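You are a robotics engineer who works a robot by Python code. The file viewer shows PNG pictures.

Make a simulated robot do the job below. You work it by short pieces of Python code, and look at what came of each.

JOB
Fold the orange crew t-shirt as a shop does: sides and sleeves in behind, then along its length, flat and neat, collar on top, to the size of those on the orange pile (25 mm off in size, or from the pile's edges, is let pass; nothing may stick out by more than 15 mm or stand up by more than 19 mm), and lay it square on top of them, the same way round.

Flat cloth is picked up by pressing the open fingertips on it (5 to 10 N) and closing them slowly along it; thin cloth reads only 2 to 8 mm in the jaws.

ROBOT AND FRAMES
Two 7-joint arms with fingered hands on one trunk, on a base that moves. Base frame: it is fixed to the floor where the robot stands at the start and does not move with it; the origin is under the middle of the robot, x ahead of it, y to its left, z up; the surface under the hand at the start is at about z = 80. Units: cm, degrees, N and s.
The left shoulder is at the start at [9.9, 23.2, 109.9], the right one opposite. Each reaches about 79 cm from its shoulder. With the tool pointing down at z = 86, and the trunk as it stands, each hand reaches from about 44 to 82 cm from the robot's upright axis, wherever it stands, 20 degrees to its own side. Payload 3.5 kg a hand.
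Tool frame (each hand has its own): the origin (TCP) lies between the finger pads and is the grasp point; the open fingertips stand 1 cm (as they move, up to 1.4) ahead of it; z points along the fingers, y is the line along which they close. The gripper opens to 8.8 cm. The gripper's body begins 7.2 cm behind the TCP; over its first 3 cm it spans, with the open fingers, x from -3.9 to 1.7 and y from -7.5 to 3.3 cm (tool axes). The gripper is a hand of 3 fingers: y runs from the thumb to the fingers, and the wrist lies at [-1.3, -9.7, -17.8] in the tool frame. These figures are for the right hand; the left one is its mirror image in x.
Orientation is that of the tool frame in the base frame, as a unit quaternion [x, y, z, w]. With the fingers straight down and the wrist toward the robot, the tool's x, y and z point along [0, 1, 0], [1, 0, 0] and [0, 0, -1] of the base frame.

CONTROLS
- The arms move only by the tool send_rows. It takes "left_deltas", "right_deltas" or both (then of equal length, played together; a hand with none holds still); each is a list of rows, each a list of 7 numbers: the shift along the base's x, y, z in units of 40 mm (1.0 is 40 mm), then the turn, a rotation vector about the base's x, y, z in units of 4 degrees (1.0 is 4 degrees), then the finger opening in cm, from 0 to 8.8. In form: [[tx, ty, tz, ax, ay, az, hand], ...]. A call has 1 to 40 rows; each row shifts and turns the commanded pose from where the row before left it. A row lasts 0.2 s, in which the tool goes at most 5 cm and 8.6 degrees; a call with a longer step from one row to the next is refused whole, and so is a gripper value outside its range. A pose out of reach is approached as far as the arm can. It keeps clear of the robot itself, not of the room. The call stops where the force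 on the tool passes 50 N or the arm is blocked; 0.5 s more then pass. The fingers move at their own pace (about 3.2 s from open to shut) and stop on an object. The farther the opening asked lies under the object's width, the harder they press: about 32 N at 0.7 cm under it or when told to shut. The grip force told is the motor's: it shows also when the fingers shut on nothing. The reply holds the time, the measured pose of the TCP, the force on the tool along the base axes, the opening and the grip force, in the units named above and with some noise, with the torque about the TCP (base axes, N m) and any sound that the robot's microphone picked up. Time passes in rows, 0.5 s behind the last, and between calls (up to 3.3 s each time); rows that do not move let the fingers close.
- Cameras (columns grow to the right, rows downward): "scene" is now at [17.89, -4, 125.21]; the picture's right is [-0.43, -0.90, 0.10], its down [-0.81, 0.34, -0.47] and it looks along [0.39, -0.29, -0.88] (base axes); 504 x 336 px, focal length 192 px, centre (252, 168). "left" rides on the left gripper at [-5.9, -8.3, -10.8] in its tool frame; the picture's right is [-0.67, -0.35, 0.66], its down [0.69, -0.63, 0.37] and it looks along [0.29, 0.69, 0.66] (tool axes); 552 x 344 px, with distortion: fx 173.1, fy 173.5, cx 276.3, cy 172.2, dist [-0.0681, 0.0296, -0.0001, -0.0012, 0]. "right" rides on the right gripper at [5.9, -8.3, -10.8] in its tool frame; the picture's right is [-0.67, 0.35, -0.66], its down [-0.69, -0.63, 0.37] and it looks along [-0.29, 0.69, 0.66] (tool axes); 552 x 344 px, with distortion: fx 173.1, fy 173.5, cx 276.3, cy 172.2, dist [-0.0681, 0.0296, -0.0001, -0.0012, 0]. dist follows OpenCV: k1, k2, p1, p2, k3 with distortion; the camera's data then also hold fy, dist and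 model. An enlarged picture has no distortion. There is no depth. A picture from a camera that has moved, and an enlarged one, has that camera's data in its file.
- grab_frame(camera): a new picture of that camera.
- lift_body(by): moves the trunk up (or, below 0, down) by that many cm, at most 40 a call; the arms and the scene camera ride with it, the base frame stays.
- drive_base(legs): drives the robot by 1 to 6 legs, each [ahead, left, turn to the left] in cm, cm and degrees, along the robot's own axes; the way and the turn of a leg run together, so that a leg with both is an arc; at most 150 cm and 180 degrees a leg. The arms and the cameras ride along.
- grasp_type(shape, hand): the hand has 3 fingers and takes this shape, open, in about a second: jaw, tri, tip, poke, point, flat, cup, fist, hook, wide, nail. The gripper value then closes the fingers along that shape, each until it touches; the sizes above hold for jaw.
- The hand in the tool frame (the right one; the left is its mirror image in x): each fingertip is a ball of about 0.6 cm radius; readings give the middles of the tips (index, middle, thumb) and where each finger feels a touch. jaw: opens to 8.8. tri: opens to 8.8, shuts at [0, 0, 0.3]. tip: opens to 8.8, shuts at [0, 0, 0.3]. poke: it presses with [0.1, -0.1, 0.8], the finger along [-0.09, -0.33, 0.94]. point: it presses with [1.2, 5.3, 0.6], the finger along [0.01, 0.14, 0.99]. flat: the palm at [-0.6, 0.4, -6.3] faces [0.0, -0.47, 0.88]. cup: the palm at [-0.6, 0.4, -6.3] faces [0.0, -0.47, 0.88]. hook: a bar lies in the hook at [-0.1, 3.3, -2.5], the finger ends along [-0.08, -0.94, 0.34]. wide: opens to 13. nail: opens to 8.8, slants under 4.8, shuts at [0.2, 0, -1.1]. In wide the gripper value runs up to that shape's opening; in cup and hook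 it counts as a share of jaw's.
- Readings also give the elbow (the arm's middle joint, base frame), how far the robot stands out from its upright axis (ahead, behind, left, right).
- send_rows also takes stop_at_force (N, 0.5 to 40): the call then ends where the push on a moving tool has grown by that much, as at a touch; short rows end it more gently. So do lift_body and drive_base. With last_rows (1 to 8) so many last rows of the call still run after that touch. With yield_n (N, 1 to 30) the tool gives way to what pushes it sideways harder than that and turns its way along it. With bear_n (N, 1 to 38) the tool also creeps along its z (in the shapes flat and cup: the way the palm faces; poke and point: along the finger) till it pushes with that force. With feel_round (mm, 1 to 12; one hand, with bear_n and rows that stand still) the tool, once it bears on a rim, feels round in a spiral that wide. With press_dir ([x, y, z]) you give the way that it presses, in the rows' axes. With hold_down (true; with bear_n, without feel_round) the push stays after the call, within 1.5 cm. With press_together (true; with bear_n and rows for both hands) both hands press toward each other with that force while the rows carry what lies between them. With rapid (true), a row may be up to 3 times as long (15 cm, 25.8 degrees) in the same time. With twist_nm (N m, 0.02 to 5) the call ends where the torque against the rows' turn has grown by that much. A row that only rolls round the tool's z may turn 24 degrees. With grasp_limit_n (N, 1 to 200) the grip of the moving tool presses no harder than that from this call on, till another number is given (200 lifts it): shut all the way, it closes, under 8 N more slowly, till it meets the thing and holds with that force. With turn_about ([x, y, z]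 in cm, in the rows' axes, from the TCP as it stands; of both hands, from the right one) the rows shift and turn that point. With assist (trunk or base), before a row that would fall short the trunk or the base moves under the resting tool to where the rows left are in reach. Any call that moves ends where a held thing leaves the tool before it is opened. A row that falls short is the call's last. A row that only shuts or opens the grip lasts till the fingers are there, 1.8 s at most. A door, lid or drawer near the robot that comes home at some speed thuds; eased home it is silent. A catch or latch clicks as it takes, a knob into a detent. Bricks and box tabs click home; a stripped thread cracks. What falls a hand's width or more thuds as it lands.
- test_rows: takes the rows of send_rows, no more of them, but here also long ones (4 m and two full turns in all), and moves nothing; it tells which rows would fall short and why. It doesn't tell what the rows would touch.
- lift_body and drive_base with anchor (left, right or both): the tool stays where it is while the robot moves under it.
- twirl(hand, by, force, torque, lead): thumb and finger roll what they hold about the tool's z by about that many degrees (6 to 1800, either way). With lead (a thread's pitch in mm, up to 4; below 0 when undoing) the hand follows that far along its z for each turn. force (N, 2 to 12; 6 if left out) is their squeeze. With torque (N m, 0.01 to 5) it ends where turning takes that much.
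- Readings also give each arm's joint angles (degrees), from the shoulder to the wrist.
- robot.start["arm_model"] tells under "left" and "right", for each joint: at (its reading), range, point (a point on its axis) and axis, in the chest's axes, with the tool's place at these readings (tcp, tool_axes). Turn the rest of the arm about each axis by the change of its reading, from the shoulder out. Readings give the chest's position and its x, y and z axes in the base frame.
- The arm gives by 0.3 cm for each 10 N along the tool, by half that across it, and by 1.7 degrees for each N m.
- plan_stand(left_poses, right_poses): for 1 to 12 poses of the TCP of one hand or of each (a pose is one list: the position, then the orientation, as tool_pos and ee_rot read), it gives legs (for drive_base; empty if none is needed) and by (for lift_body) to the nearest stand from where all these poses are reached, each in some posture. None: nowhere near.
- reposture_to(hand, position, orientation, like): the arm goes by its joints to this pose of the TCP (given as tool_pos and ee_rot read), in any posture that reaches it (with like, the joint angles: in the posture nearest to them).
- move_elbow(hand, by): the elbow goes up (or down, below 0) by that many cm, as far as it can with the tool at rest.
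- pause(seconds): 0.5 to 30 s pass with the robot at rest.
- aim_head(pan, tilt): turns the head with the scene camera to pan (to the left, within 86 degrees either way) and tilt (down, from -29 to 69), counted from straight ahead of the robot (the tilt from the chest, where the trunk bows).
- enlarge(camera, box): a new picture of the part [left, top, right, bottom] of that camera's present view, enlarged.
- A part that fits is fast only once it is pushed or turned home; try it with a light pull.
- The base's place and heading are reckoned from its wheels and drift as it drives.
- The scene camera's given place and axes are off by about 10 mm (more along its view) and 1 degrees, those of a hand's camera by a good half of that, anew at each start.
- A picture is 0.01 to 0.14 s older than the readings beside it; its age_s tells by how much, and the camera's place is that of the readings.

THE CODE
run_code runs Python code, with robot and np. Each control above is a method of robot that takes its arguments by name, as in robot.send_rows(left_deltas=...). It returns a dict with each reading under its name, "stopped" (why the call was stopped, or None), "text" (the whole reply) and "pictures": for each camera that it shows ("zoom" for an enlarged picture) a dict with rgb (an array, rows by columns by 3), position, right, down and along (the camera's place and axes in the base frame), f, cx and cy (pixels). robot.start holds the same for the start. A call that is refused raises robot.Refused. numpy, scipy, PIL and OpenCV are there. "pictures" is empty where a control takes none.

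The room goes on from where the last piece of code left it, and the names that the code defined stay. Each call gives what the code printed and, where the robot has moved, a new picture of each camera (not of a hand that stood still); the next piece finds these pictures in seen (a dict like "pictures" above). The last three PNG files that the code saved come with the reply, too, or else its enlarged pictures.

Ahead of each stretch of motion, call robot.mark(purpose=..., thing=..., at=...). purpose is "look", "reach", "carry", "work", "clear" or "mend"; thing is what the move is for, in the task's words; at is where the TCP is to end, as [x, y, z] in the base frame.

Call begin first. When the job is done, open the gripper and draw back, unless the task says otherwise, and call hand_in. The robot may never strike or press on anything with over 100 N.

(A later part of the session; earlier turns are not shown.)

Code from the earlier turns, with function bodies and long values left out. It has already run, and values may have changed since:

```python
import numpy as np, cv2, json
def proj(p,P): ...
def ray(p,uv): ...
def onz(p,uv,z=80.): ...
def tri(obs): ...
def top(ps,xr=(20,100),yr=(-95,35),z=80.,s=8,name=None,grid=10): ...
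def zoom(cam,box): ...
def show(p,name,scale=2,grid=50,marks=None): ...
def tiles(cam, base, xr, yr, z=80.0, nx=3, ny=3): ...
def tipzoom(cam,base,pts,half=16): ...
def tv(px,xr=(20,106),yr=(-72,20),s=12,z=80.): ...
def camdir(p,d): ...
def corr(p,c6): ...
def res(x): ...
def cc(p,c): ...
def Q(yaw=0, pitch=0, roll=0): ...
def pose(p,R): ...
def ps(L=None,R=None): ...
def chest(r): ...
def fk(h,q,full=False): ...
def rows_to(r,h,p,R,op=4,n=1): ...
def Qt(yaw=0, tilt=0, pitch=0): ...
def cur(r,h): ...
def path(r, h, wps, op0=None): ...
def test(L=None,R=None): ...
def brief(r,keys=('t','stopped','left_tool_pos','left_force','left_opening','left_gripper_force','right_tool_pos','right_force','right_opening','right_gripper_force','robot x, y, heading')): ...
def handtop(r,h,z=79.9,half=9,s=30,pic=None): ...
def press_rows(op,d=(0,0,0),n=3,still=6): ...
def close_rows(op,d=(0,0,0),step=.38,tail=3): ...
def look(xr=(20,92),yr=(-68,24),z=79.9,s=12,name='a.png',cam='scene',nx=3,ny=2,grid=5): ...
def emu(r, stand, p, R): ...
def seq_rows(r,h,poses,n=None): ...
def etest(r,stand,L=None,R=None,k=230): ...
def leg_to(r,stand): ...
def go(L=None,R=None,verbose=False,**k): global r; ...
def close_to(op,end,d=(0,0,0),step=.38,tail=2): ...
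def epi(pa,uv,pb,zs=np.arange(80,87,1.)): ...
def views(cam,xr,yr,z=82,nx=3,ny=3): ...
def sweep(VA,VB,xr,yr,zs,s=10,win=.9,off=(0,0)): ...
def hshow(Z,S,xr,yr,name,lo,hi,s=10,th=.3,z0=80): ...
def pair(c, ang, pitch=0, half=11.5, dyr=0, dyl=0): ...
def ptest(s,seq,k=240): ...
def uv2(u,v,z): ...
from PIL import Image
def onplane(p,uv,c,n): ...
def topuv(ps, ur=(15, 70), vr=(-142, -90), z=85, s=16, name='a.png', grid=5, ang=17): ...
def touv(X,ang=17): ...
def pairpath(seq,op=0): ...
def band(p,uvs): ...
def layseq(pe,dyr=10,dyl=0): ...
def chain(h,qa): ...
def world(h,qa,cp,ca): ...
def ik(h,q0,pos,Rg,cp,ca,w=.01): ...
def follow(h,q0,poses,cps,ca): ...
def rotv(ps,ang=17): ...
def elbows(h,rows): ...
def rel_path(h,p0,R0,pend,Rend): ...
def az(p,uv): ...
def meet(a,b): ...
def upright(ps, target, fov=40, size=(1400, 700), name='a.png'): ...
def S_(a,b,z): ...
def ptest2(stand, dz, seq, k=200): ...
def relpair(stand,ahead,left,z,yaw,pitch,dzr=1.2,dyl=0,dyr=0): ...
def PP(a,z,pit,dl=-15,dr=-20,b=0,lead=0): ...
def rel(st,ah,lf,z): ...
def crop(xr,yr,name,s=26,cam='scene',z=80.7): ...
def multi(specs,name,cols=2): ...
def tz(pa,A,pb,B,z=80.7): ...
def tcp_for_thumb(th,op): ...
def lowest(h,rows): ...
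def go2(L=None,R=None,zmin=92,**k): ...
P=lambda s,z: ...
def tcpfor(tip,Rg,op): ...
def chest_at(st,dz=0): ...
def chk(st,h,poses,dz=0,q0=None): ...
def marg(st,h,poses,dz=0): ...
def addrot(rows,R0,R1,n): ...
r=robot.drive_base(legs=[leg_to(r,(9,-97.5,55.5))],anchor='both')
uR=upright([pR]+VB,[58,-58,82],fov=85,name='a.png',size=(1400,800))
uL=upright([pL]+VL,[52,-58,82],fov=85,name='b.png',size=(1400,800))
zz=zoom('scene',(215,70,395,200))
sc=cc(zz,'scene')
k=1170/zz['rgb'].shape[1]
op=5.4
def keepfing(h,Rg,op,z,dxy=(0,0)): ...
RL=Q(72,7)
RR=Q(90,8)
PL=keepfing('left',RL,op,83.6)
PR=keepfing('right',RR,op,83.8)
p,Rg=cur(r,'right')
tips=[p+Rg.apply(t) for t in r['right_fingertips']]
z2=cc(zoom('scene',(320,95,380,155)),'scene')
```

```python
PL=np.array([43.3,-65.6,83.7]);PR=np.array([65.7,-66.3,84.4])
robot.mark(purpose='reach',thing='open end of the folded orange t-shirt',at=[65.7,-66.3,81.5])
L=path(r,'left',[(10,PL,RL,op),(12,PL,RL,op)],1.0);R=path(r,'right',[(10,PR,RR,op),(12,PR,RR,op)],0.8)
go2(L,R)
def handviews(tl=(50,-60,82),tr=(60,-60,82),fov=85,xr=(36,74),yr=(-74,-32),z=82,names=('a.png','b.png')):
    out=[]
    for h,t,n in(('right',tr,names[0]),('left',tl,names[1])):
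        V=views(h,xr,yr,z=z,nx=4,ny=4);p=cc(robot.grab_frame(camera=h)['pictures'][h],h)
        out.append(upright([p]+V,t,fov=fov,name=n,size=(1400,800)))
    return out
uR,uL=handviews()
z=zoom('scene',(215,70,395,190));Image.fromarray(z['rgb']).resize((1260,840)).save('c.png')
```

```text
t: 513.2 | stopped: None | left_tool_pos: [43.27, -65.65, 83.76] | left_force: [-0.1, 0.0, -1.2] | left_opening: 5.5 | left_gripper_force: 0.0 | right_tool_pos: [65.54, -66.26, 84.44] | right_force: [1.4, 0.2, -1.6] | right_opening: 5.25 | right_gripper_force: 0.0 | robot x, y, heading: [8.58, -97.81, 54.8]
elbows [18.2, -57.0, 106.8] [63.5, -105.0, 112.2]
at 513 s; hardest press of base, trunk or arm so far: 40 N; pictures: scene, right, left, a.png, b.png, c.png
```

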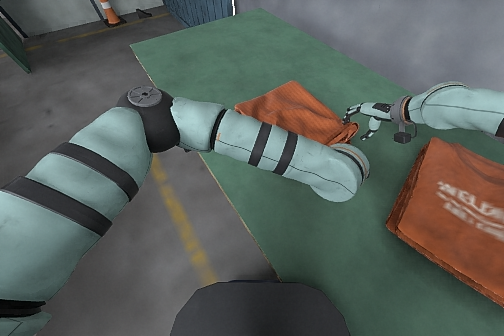

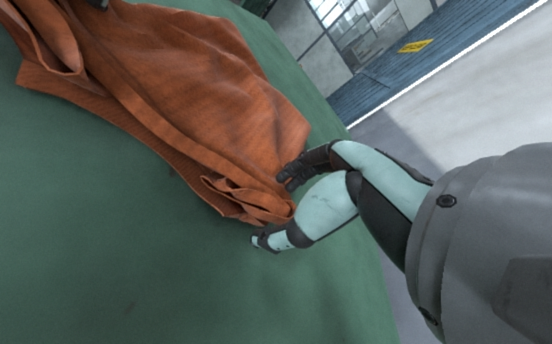

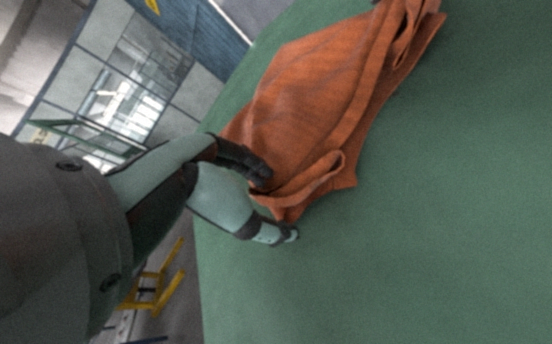

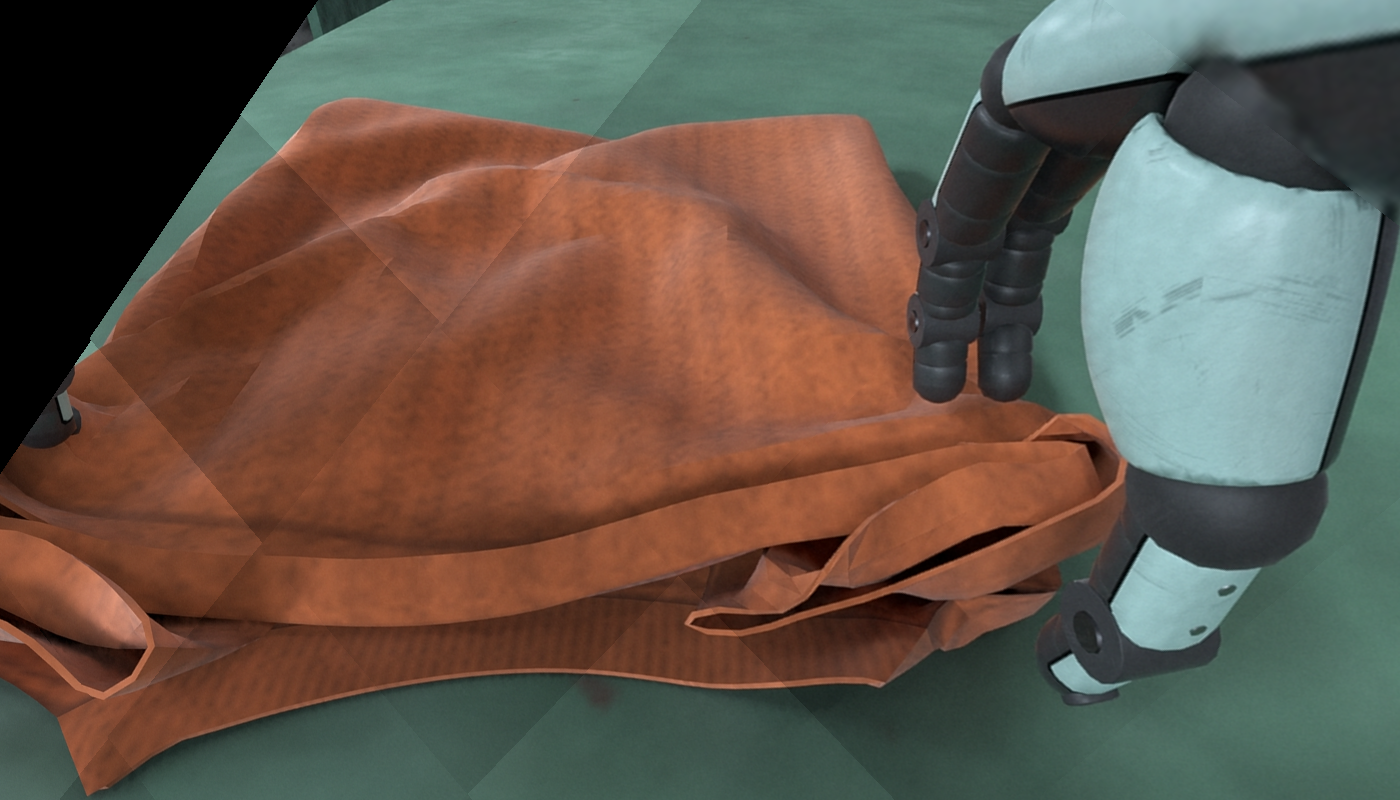

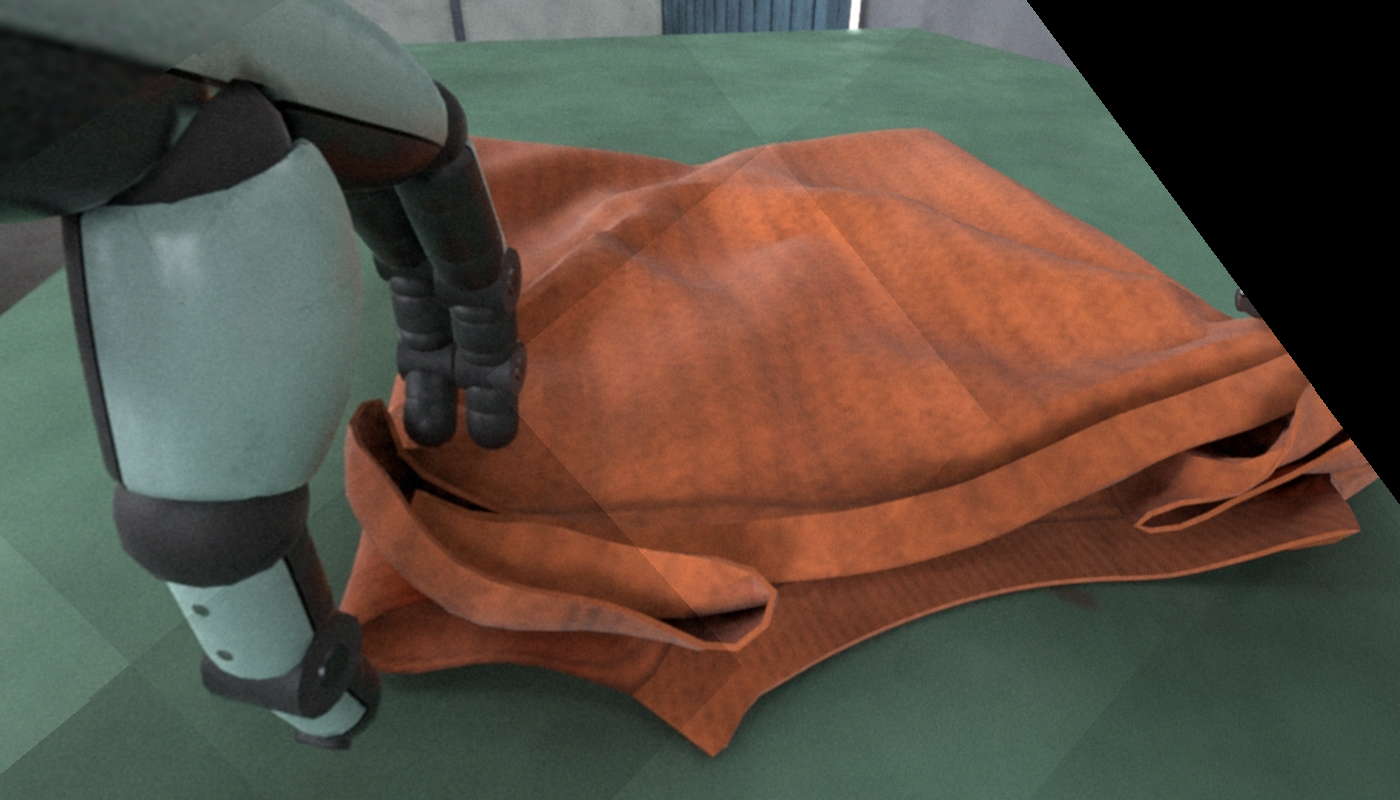

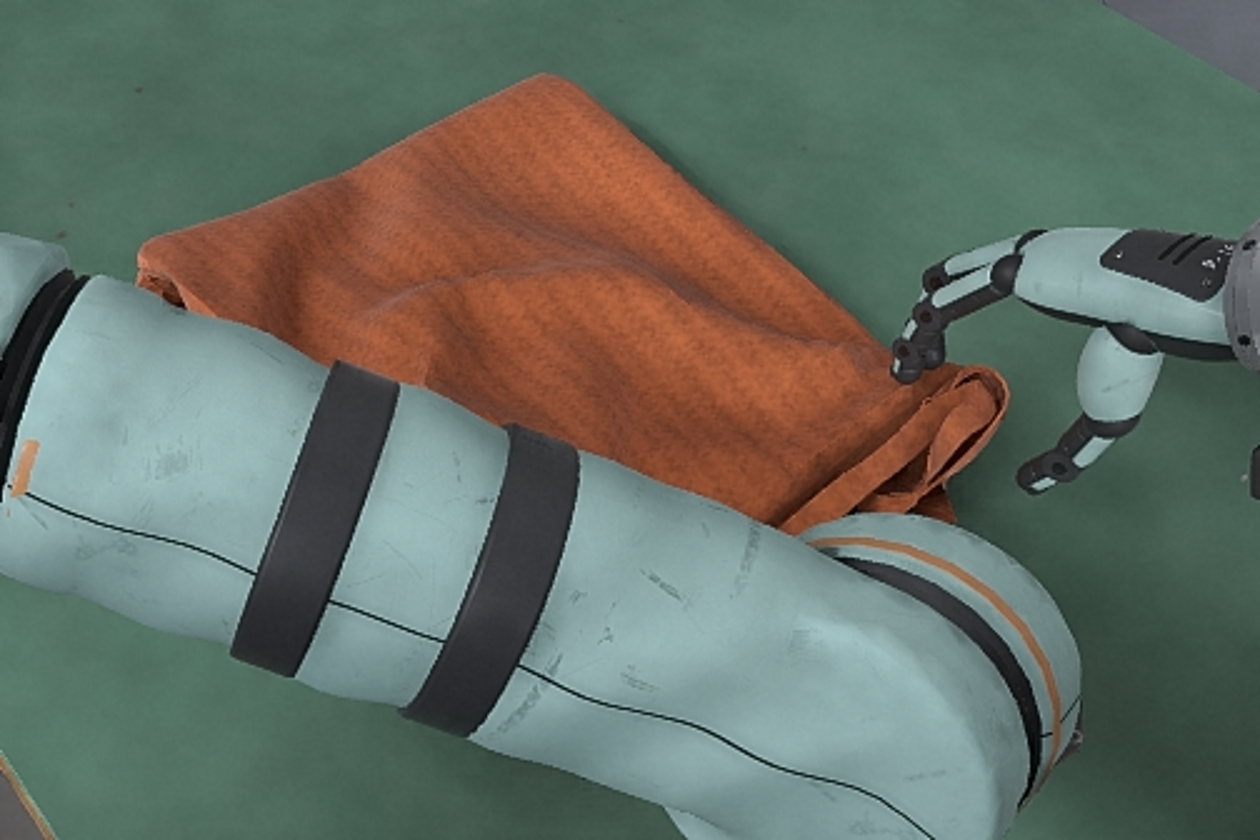

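```python
RL=Q(72,5);RR=Q(90,5)
L=path(r,'left',[(5,[43.4,-65.2,81.9],RL,op)],op);R=path(r,'right',[(5,[65.4,-66.2,81.9],RR,op)],op)
if go2(L,R):
    rows=press_rows(op,d=(0,0,-0.4),n=1,still=6)
    go(rows,rows,bear_n=7,grasp_limit_n=18)
    print([l for l in r['text'].split('\n') if 'touch' in l or 'fingertips' in l or 'mean' in l])
uR,uL=handviews()
```

```text
t: 514.8 | stopped: None | left_tool_pos: [43.4, -65.19, 81.91] | left_force: [0.6, -1.1, -0.2] | left_opening: 5.5 | left_gripper_force: 0.1 | right_tool_pos: [65.44, -66.25, 81.89] | right_force: [0.6, 0.0, 0.1] | right_opening: 5.25 | right_gripper_force: 0.1 | robot x, y, heading: [8.58, -97.81, 54.8]
elbows [17.7, -56.7, 105.2] [63.6, -103.6, 111.3]
t: 516.6 | stopped: None | left_tool_pos: [43.45, -65.19, 81.37] | left_force: [-0.2, -1.1, 7.5] | left_opening: 5.47 | left_gripper_force: 0.1 | right_tool_pos: [65.43, -66.18, 81.29] | right_force: [0.5, -1.4, 6.1] | right_opening: 5.28 | right_gripper_force: 0.1 | robot x, y, heading: [8.58, -97.81, 54.8]
['left_mean force: [0.11, -0.68, 7.17]', 'left_fingertips: [[-0.49, 3.29, 0.29], [0.87, 3.35, 0.3], [0.06, -3.31, 0.39]]', 'right_mean force: [0.29, -1.41, 5.47]', 'right_fingertips: [[0.5, 3.28, 0.36], [-0.9, 3.18, 0.35], [0.05, -3.31, 0.19]]']
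at 517 s; hardest press of base, trunk or arm so far: 40 N; pictures: scene, right, left, a.png, b.png
```

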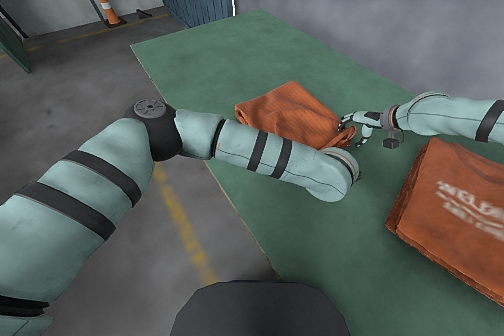

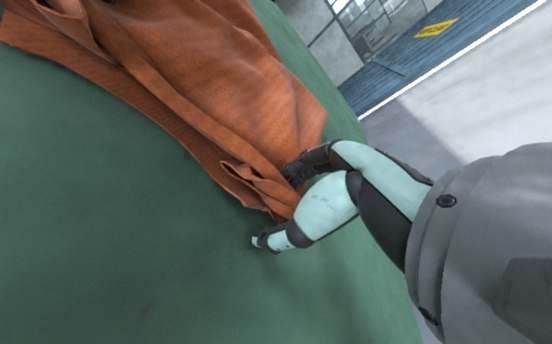

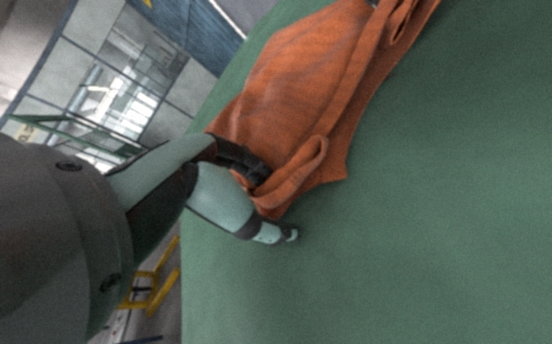

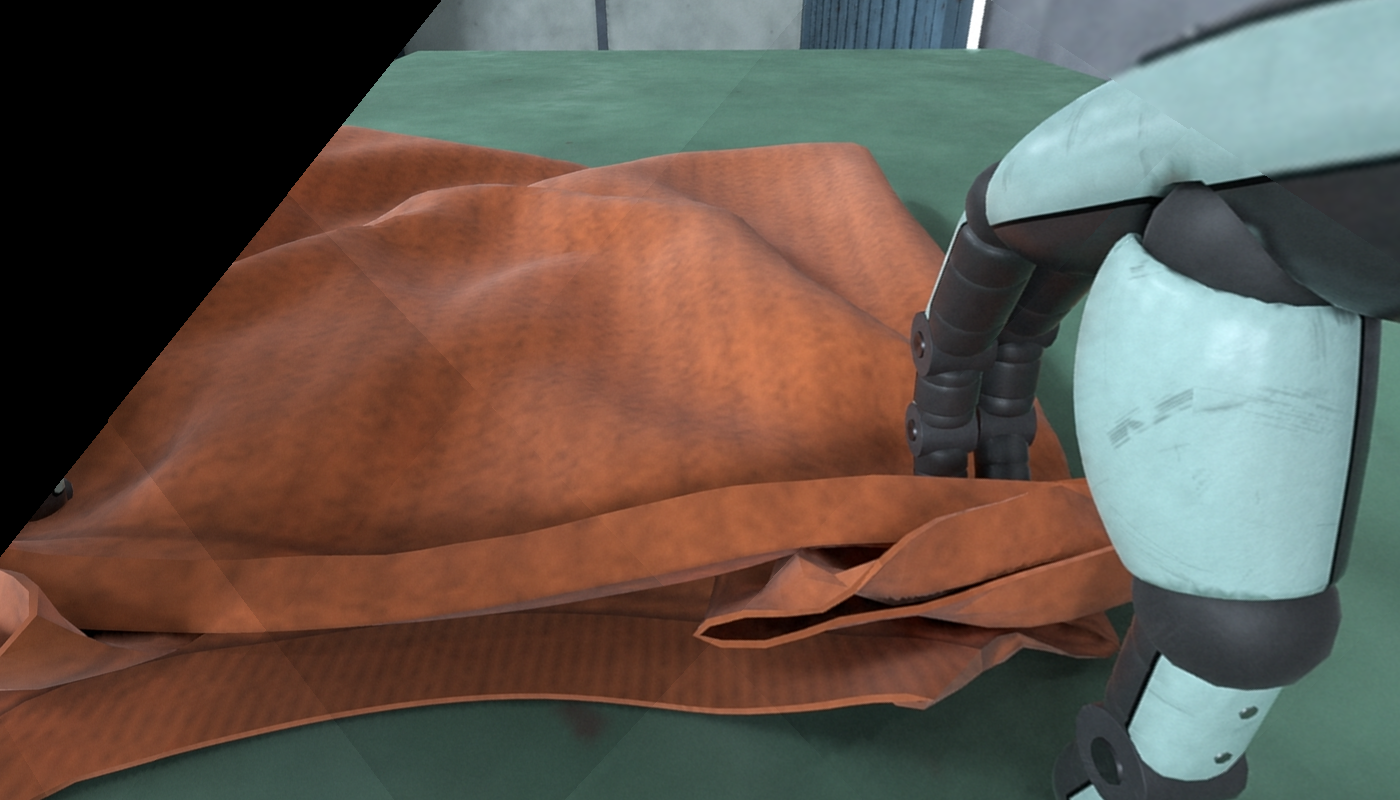

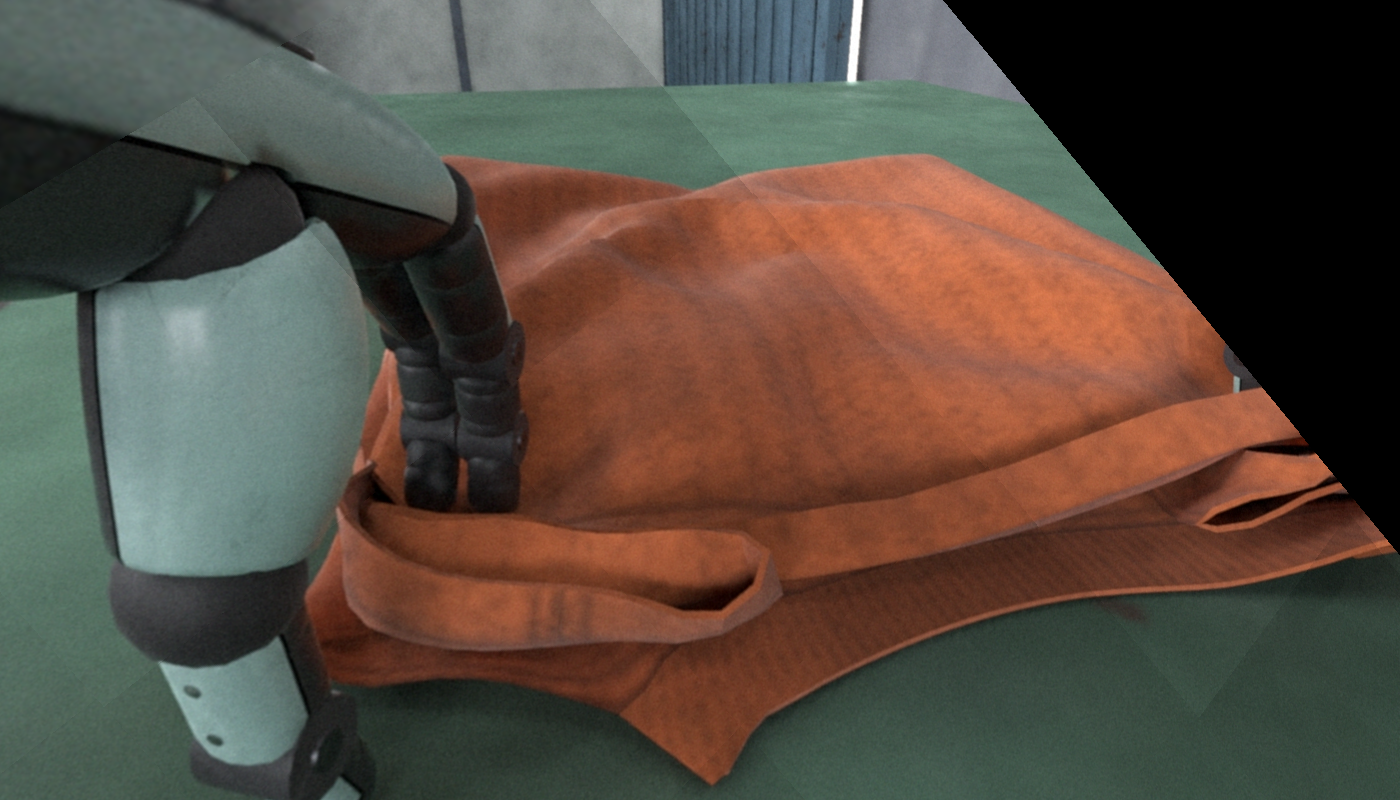

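```python
def closerows(yaw,R0,R1,sh):
    d=sh*np.array([np.cos(np.radians(yaw)),np.sin(np.radians(yaw)),0])
    rows=close_to(op,1.4,d=d,step=.34,tail=0);rows=addrot(rows,R0,R1,len(rows))
    return rows+close_to(1.4,0,step=.7,tail=2)
L=closerows(72,RL,Q(72,11),1.8);R=closerows(90,RR,Q(90,12),1.9)
go(L,R,bear_n=7,grasp_limit_n=18)
print([l for l in r['text'].split('\n') if 'touch' in l or 'fingertips' in l or 'mean' in l])
uR,uL=handviews(tl=(48,-62,81),tr=(62,-62,81))
```

```text
t: 520.9 | stopped: None | left_tool_pos: [44.04, -63.53, 81.3] | left_force: [2.2, 1.3, 6.8] | left_opening: 1.25 | left_gripper_force: 18.2 | right_tool_pos: [65.44, -64.31, 81.39] | right_force: [-0.2, -1.8, 7.0] | right_opening: 1.12 | right_gripper_force: 18.2 | robot x, y, heading: [8.58, -97.81, 54.8]
['left_mean force: [1.92, 1.15, 6.68]', 'left_fingertips: [[-0.37, 1.09, 0.12], [1.0, 1.06, 0.19], [-0.07, -0.36, -0.04]]', 'right_mean force: [0.65, -1.96, 7.81]', 'right_fingertips: [[0.46, 1.2, 0.3], [-0.94, 1.08, 0.15], [0.15, -0.39, -0.01]]']
at 521 s; hardest press of base, trunk or arm so far: 40 N; pictures: scene, right, left, a.png, b.png
```

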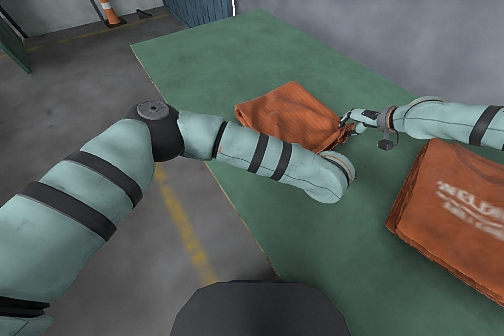

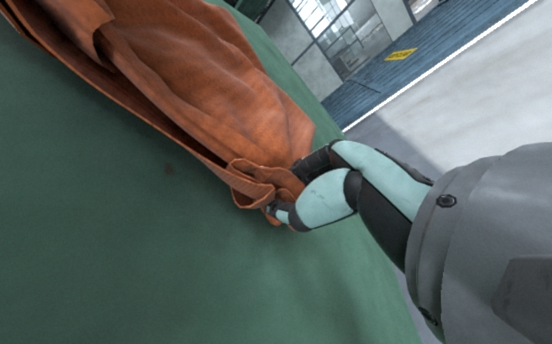

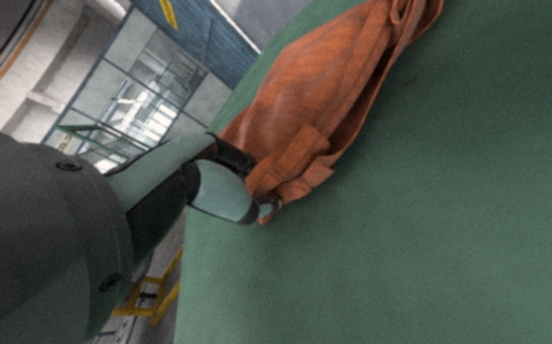

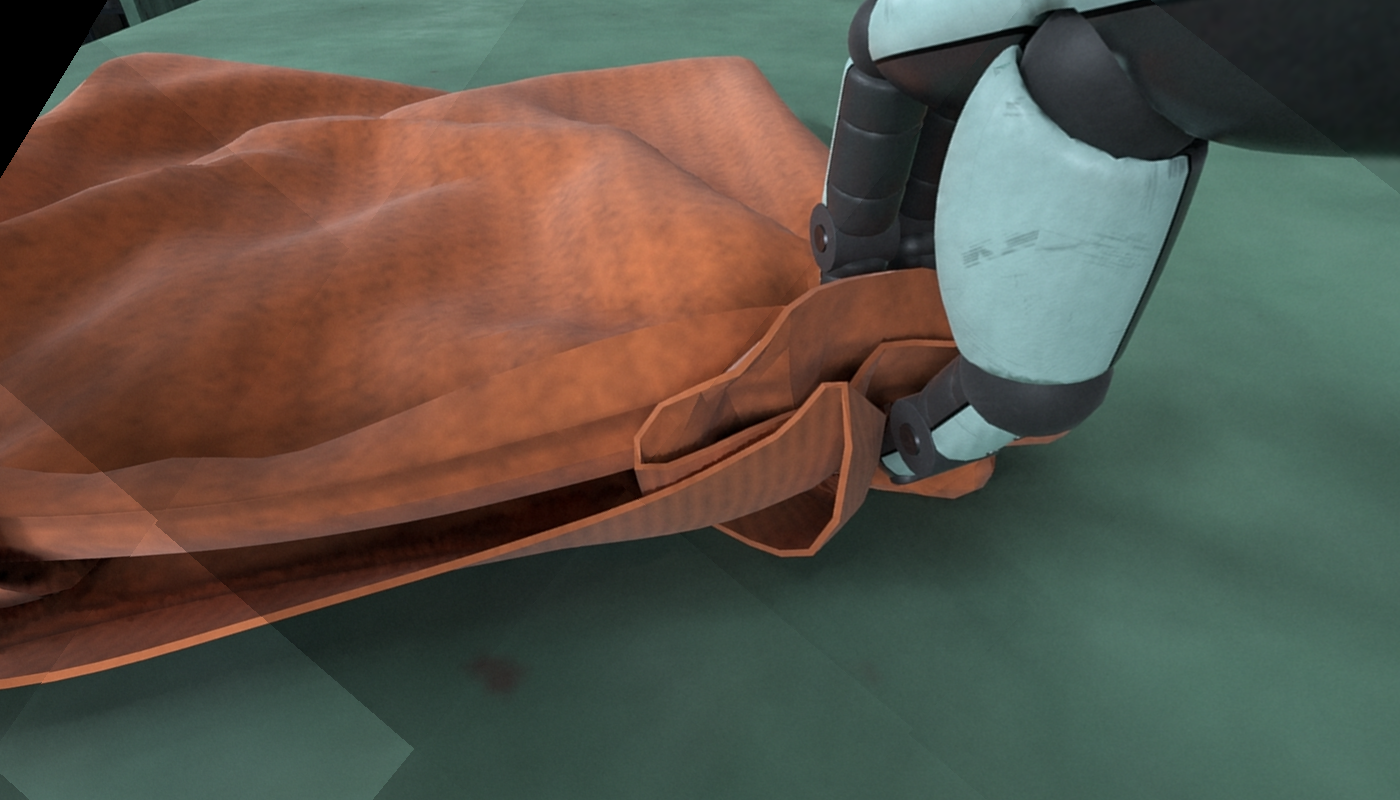

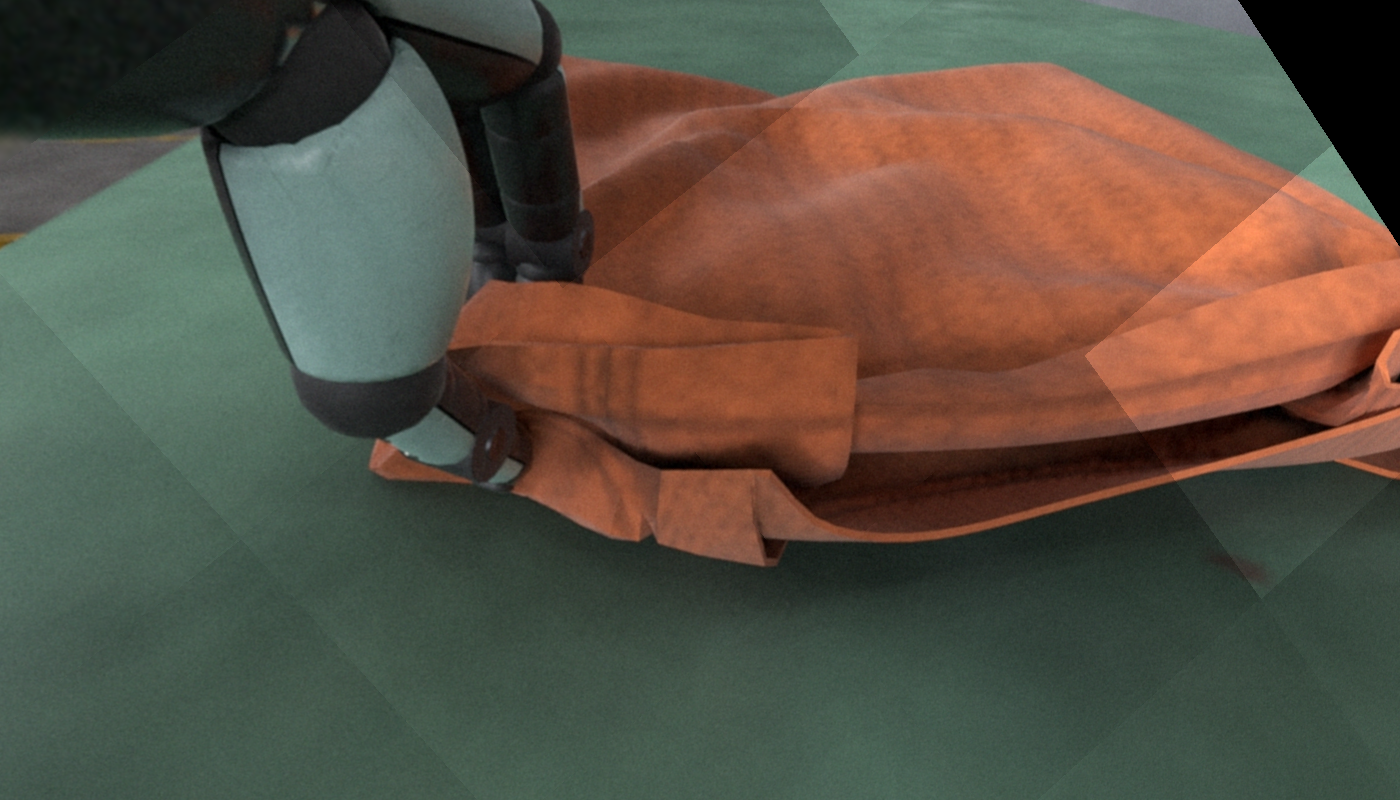

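```python
pl,Rl=cur(r,'left');pr,Rr=cur(r,'right')
robot.mark(purpose='carry',thing='folded orange t-shirt',at=[88,-100,88])
L=path(r,'left',[(9,pl+[0,2.5,10],Q(72,6),0)],0);R=path(r,'right',[(9,pr+[0,3.0,10],Q(90,6),0)],0)
go2(L,R)
uR,uL=handviews(tl=(50,-58,86),tr=(59,-58,86),fov=95,z=86)
z=zoom('scene',(215,50,395,170));Image.fromarray(z['rgb']).resize((1260,840)).save('c.png')
```

```text
t: 523.9 | stopped: None | left_tool_pos: [44.09, -60.97, 90.93] | left_force: [0.6, 0.8, -1.7] | left_opening: 0.74 | left_gripper_force: 18.2 | right_tool_pos: [65.41, -61.23, 91.05] | right_force: [1.5, -1.4, -2.1] | right_opening: 0.94 | right_gripper_force: 18.0 | robot x, y, heading: [8.58, -97.81, 54.8]
elbows [16.1, -54.7, 111.1] [63.2, -101.0, 113.7]
at 525 s; hardest press of base, trunk or arm so far: 40 N; pictures: scene, right, left, a.png, b.png, c.png
```

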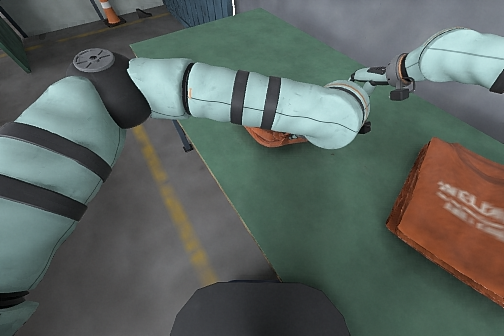

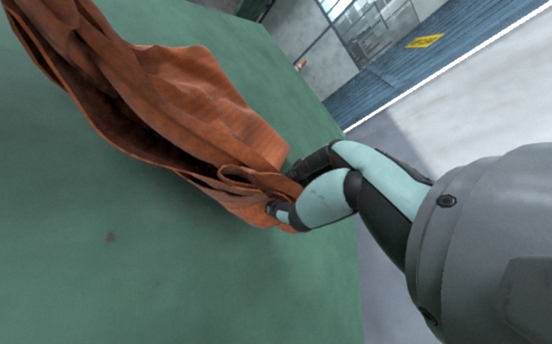

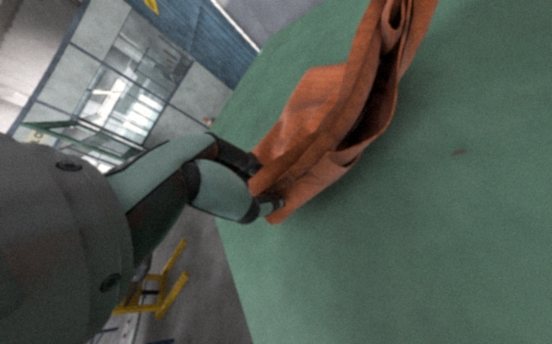

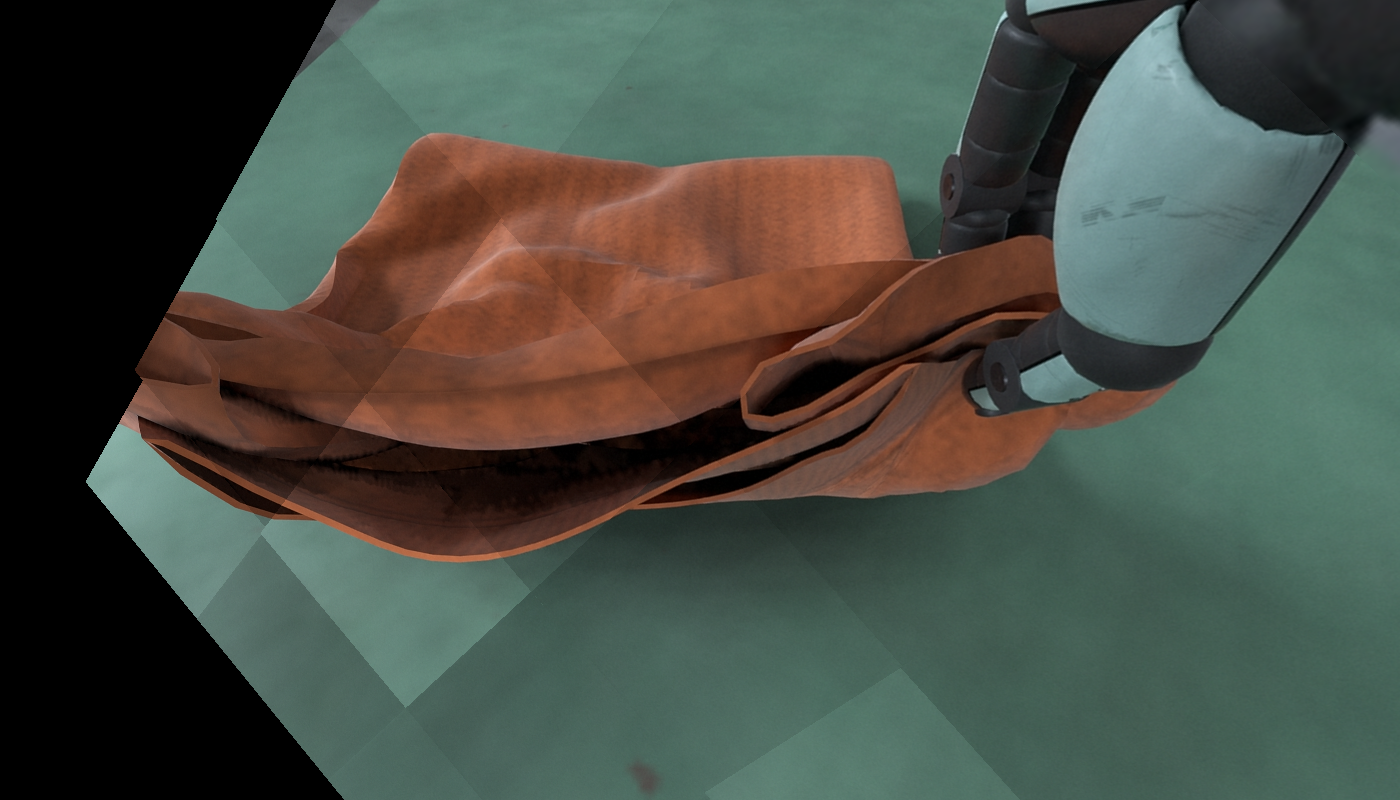

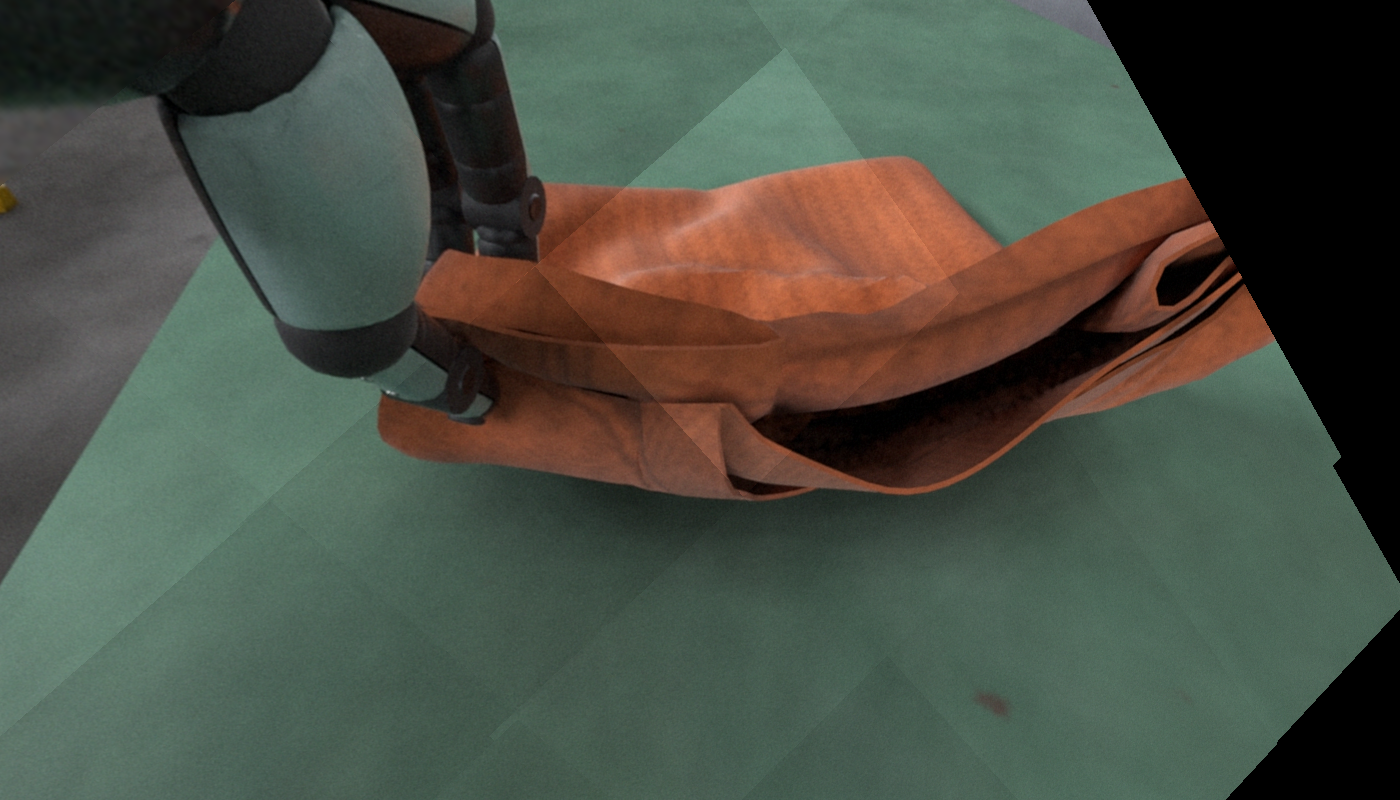

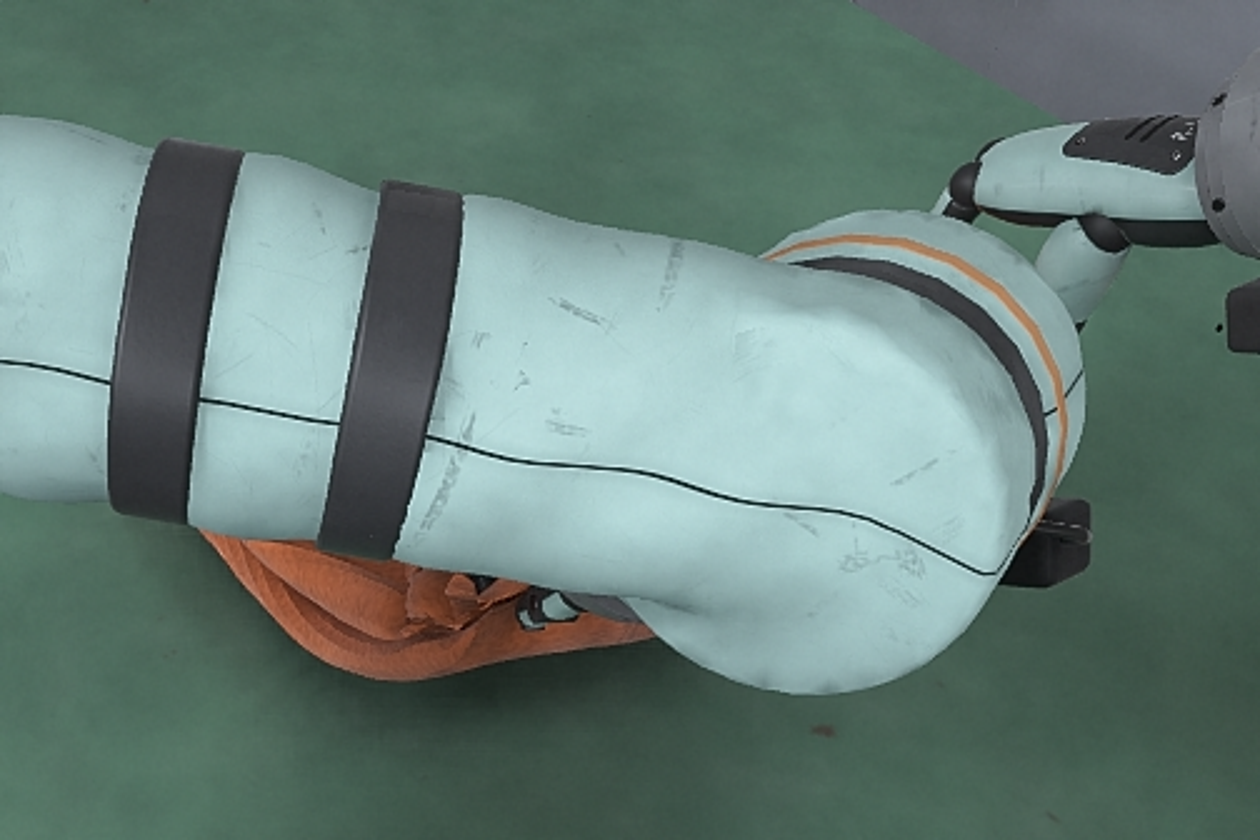

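```python
z=zoom('scene',(250,112,316,156));Image.fromarray(z['rgb']).resize((1260,840),Image.BICUBIC).save('a.png')
z=zoom('left',(225,135,365,225));Image.fromarray(z['rgb']).resize((1242,774),Image.BICUBIC).save('b.png')
z=zoom('right',(0,0,190,120));Image.fromarray(z['rgb']).resize((1242,774),Image.BICUBIC).save('c.png')
print(r['left_fingertips'],r['right_fingertips'])
```

```text
[[-0.59, 0.91, 0.33], [0.94, 0.92, 0.18], [-0.17, -0.41, 0.06]] [[0.55, 1.07, 0.3], [-0.93, 0.93, 0.22], [0.15, -0.39, -0.01]]
at 525 s; hardest press of base, trunk or arm so far: 40 N; pictures: a.png, b.png, c.png
```

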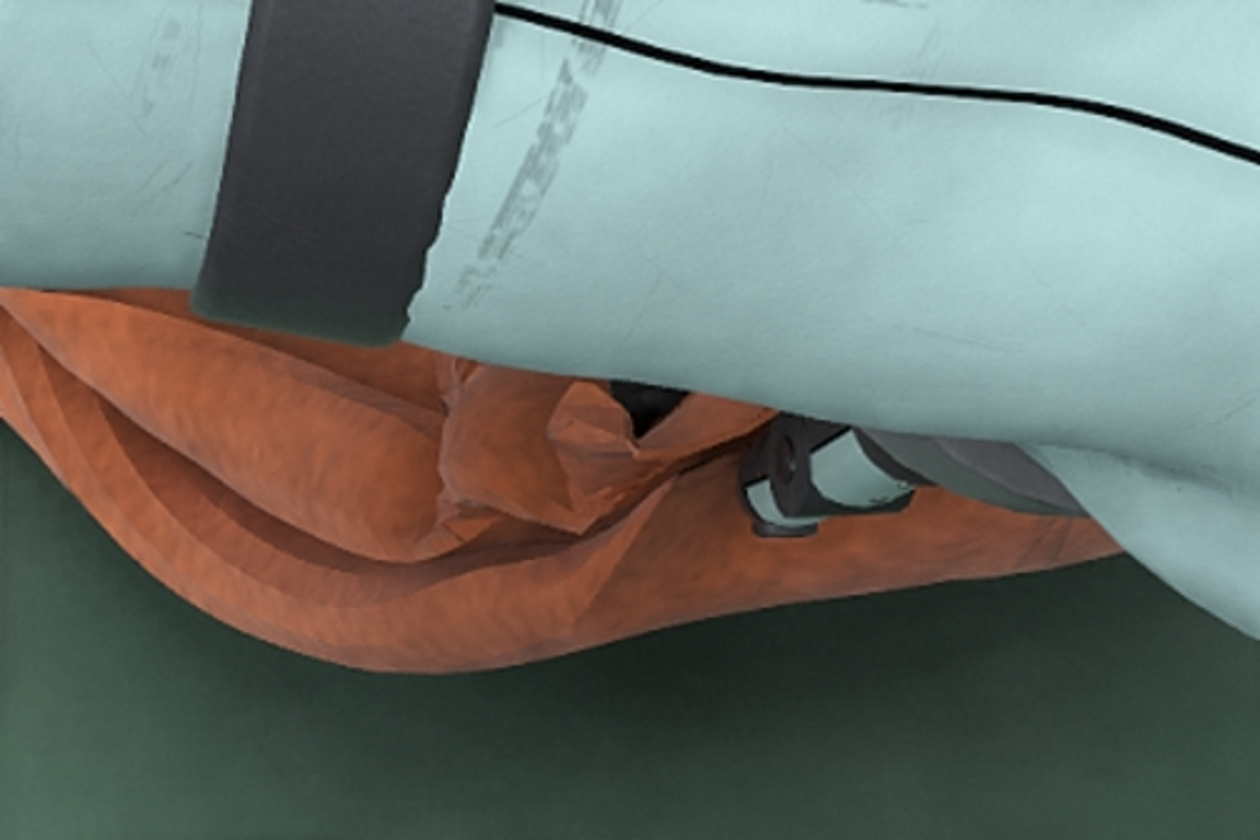

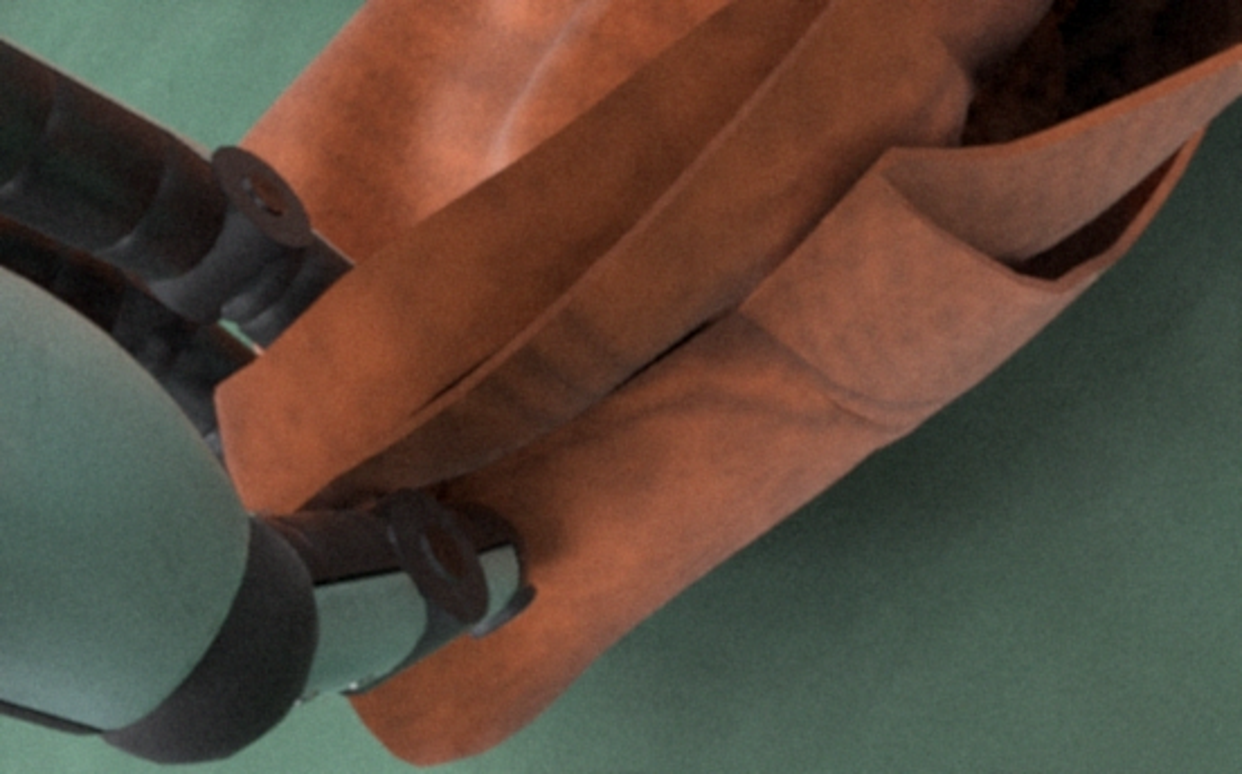

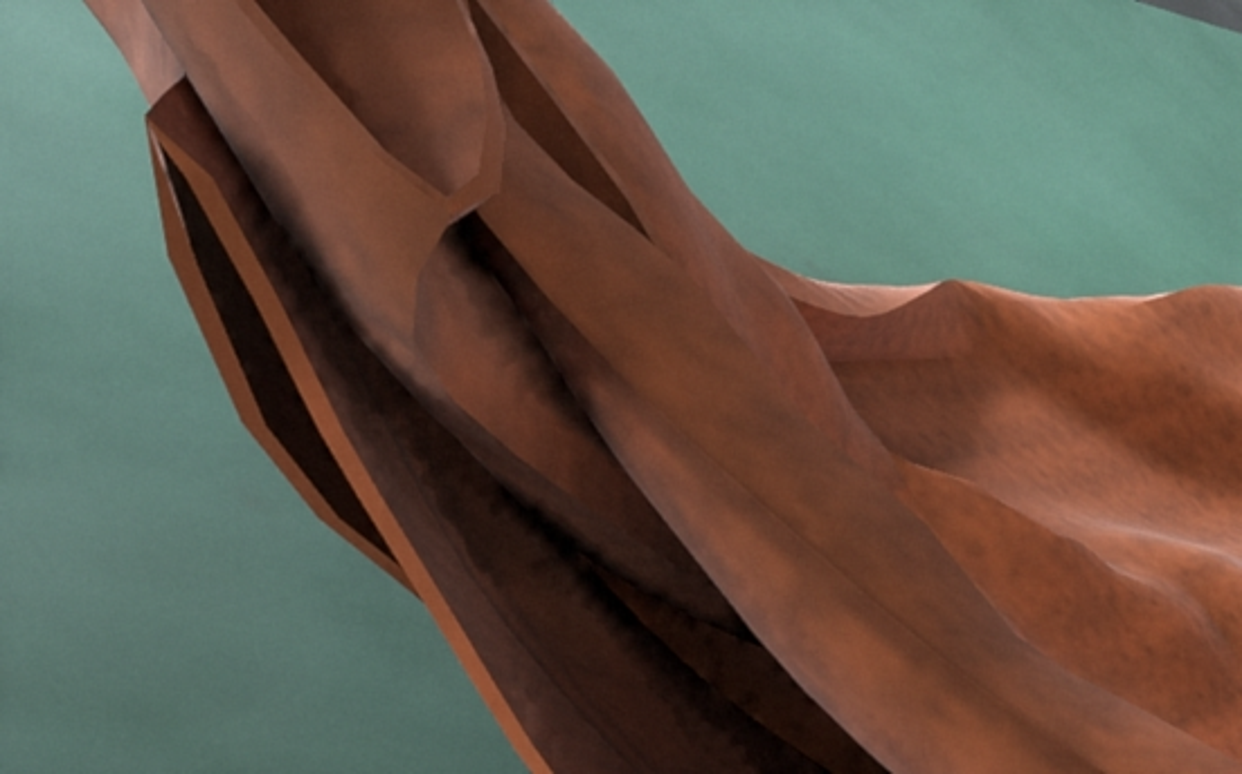

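```python
V=views('scene',(48,92),(-122,-76),z=84.3,nx=3,ny=3)
topuv(V,ur=(15,66),vr=(-135,-92),z=84.3,s=18,name='a.png')
HALF=11.0
def puv(u,v,z,pitch=0,ang=17,dyl=-8,dyr=0): return pair(uv2(u,v,z),ang,pitch,HALF,dyr=dyr,dyl=dyl)
seq=[puv(23,-114.15,119),puv(23,-114.15,115),puv(35,-114.15,109),puv(47,-114.15,97),puv(53,-114.15,88.5)]
for st in[(11,-91,8),(12,-92,8),(12,-94,8)]:
    ptest(st,seq,200)
    ptest(st,seq[:-1]+[puv(53,-114.15,88.5,-10)],200)
    ptest(st,seq[:-1]+[puv(53,-114.15,88.5),puv(60,-114.15,88,15)],200)
```

```text
(11, -91, 8) ['every row is in reach']
(11, -91, 8) ['every row is in reach']
(11, -91, 8) ['every row is in reach']
(12, -92, 8) ['every row is in reach']
(12, -92, 8) ['every row is in reach']
(12, -92, 8) ['every row is in reach']
(12, -94, 8) ['every row is in reach']
(12, -94, 8) ['every row is in reach']
(12, -94, 8) ['every row is in reach']
at 525 s; hardest press of base, trunk or arm so far: 40 N; pictures: scene, a.png
```

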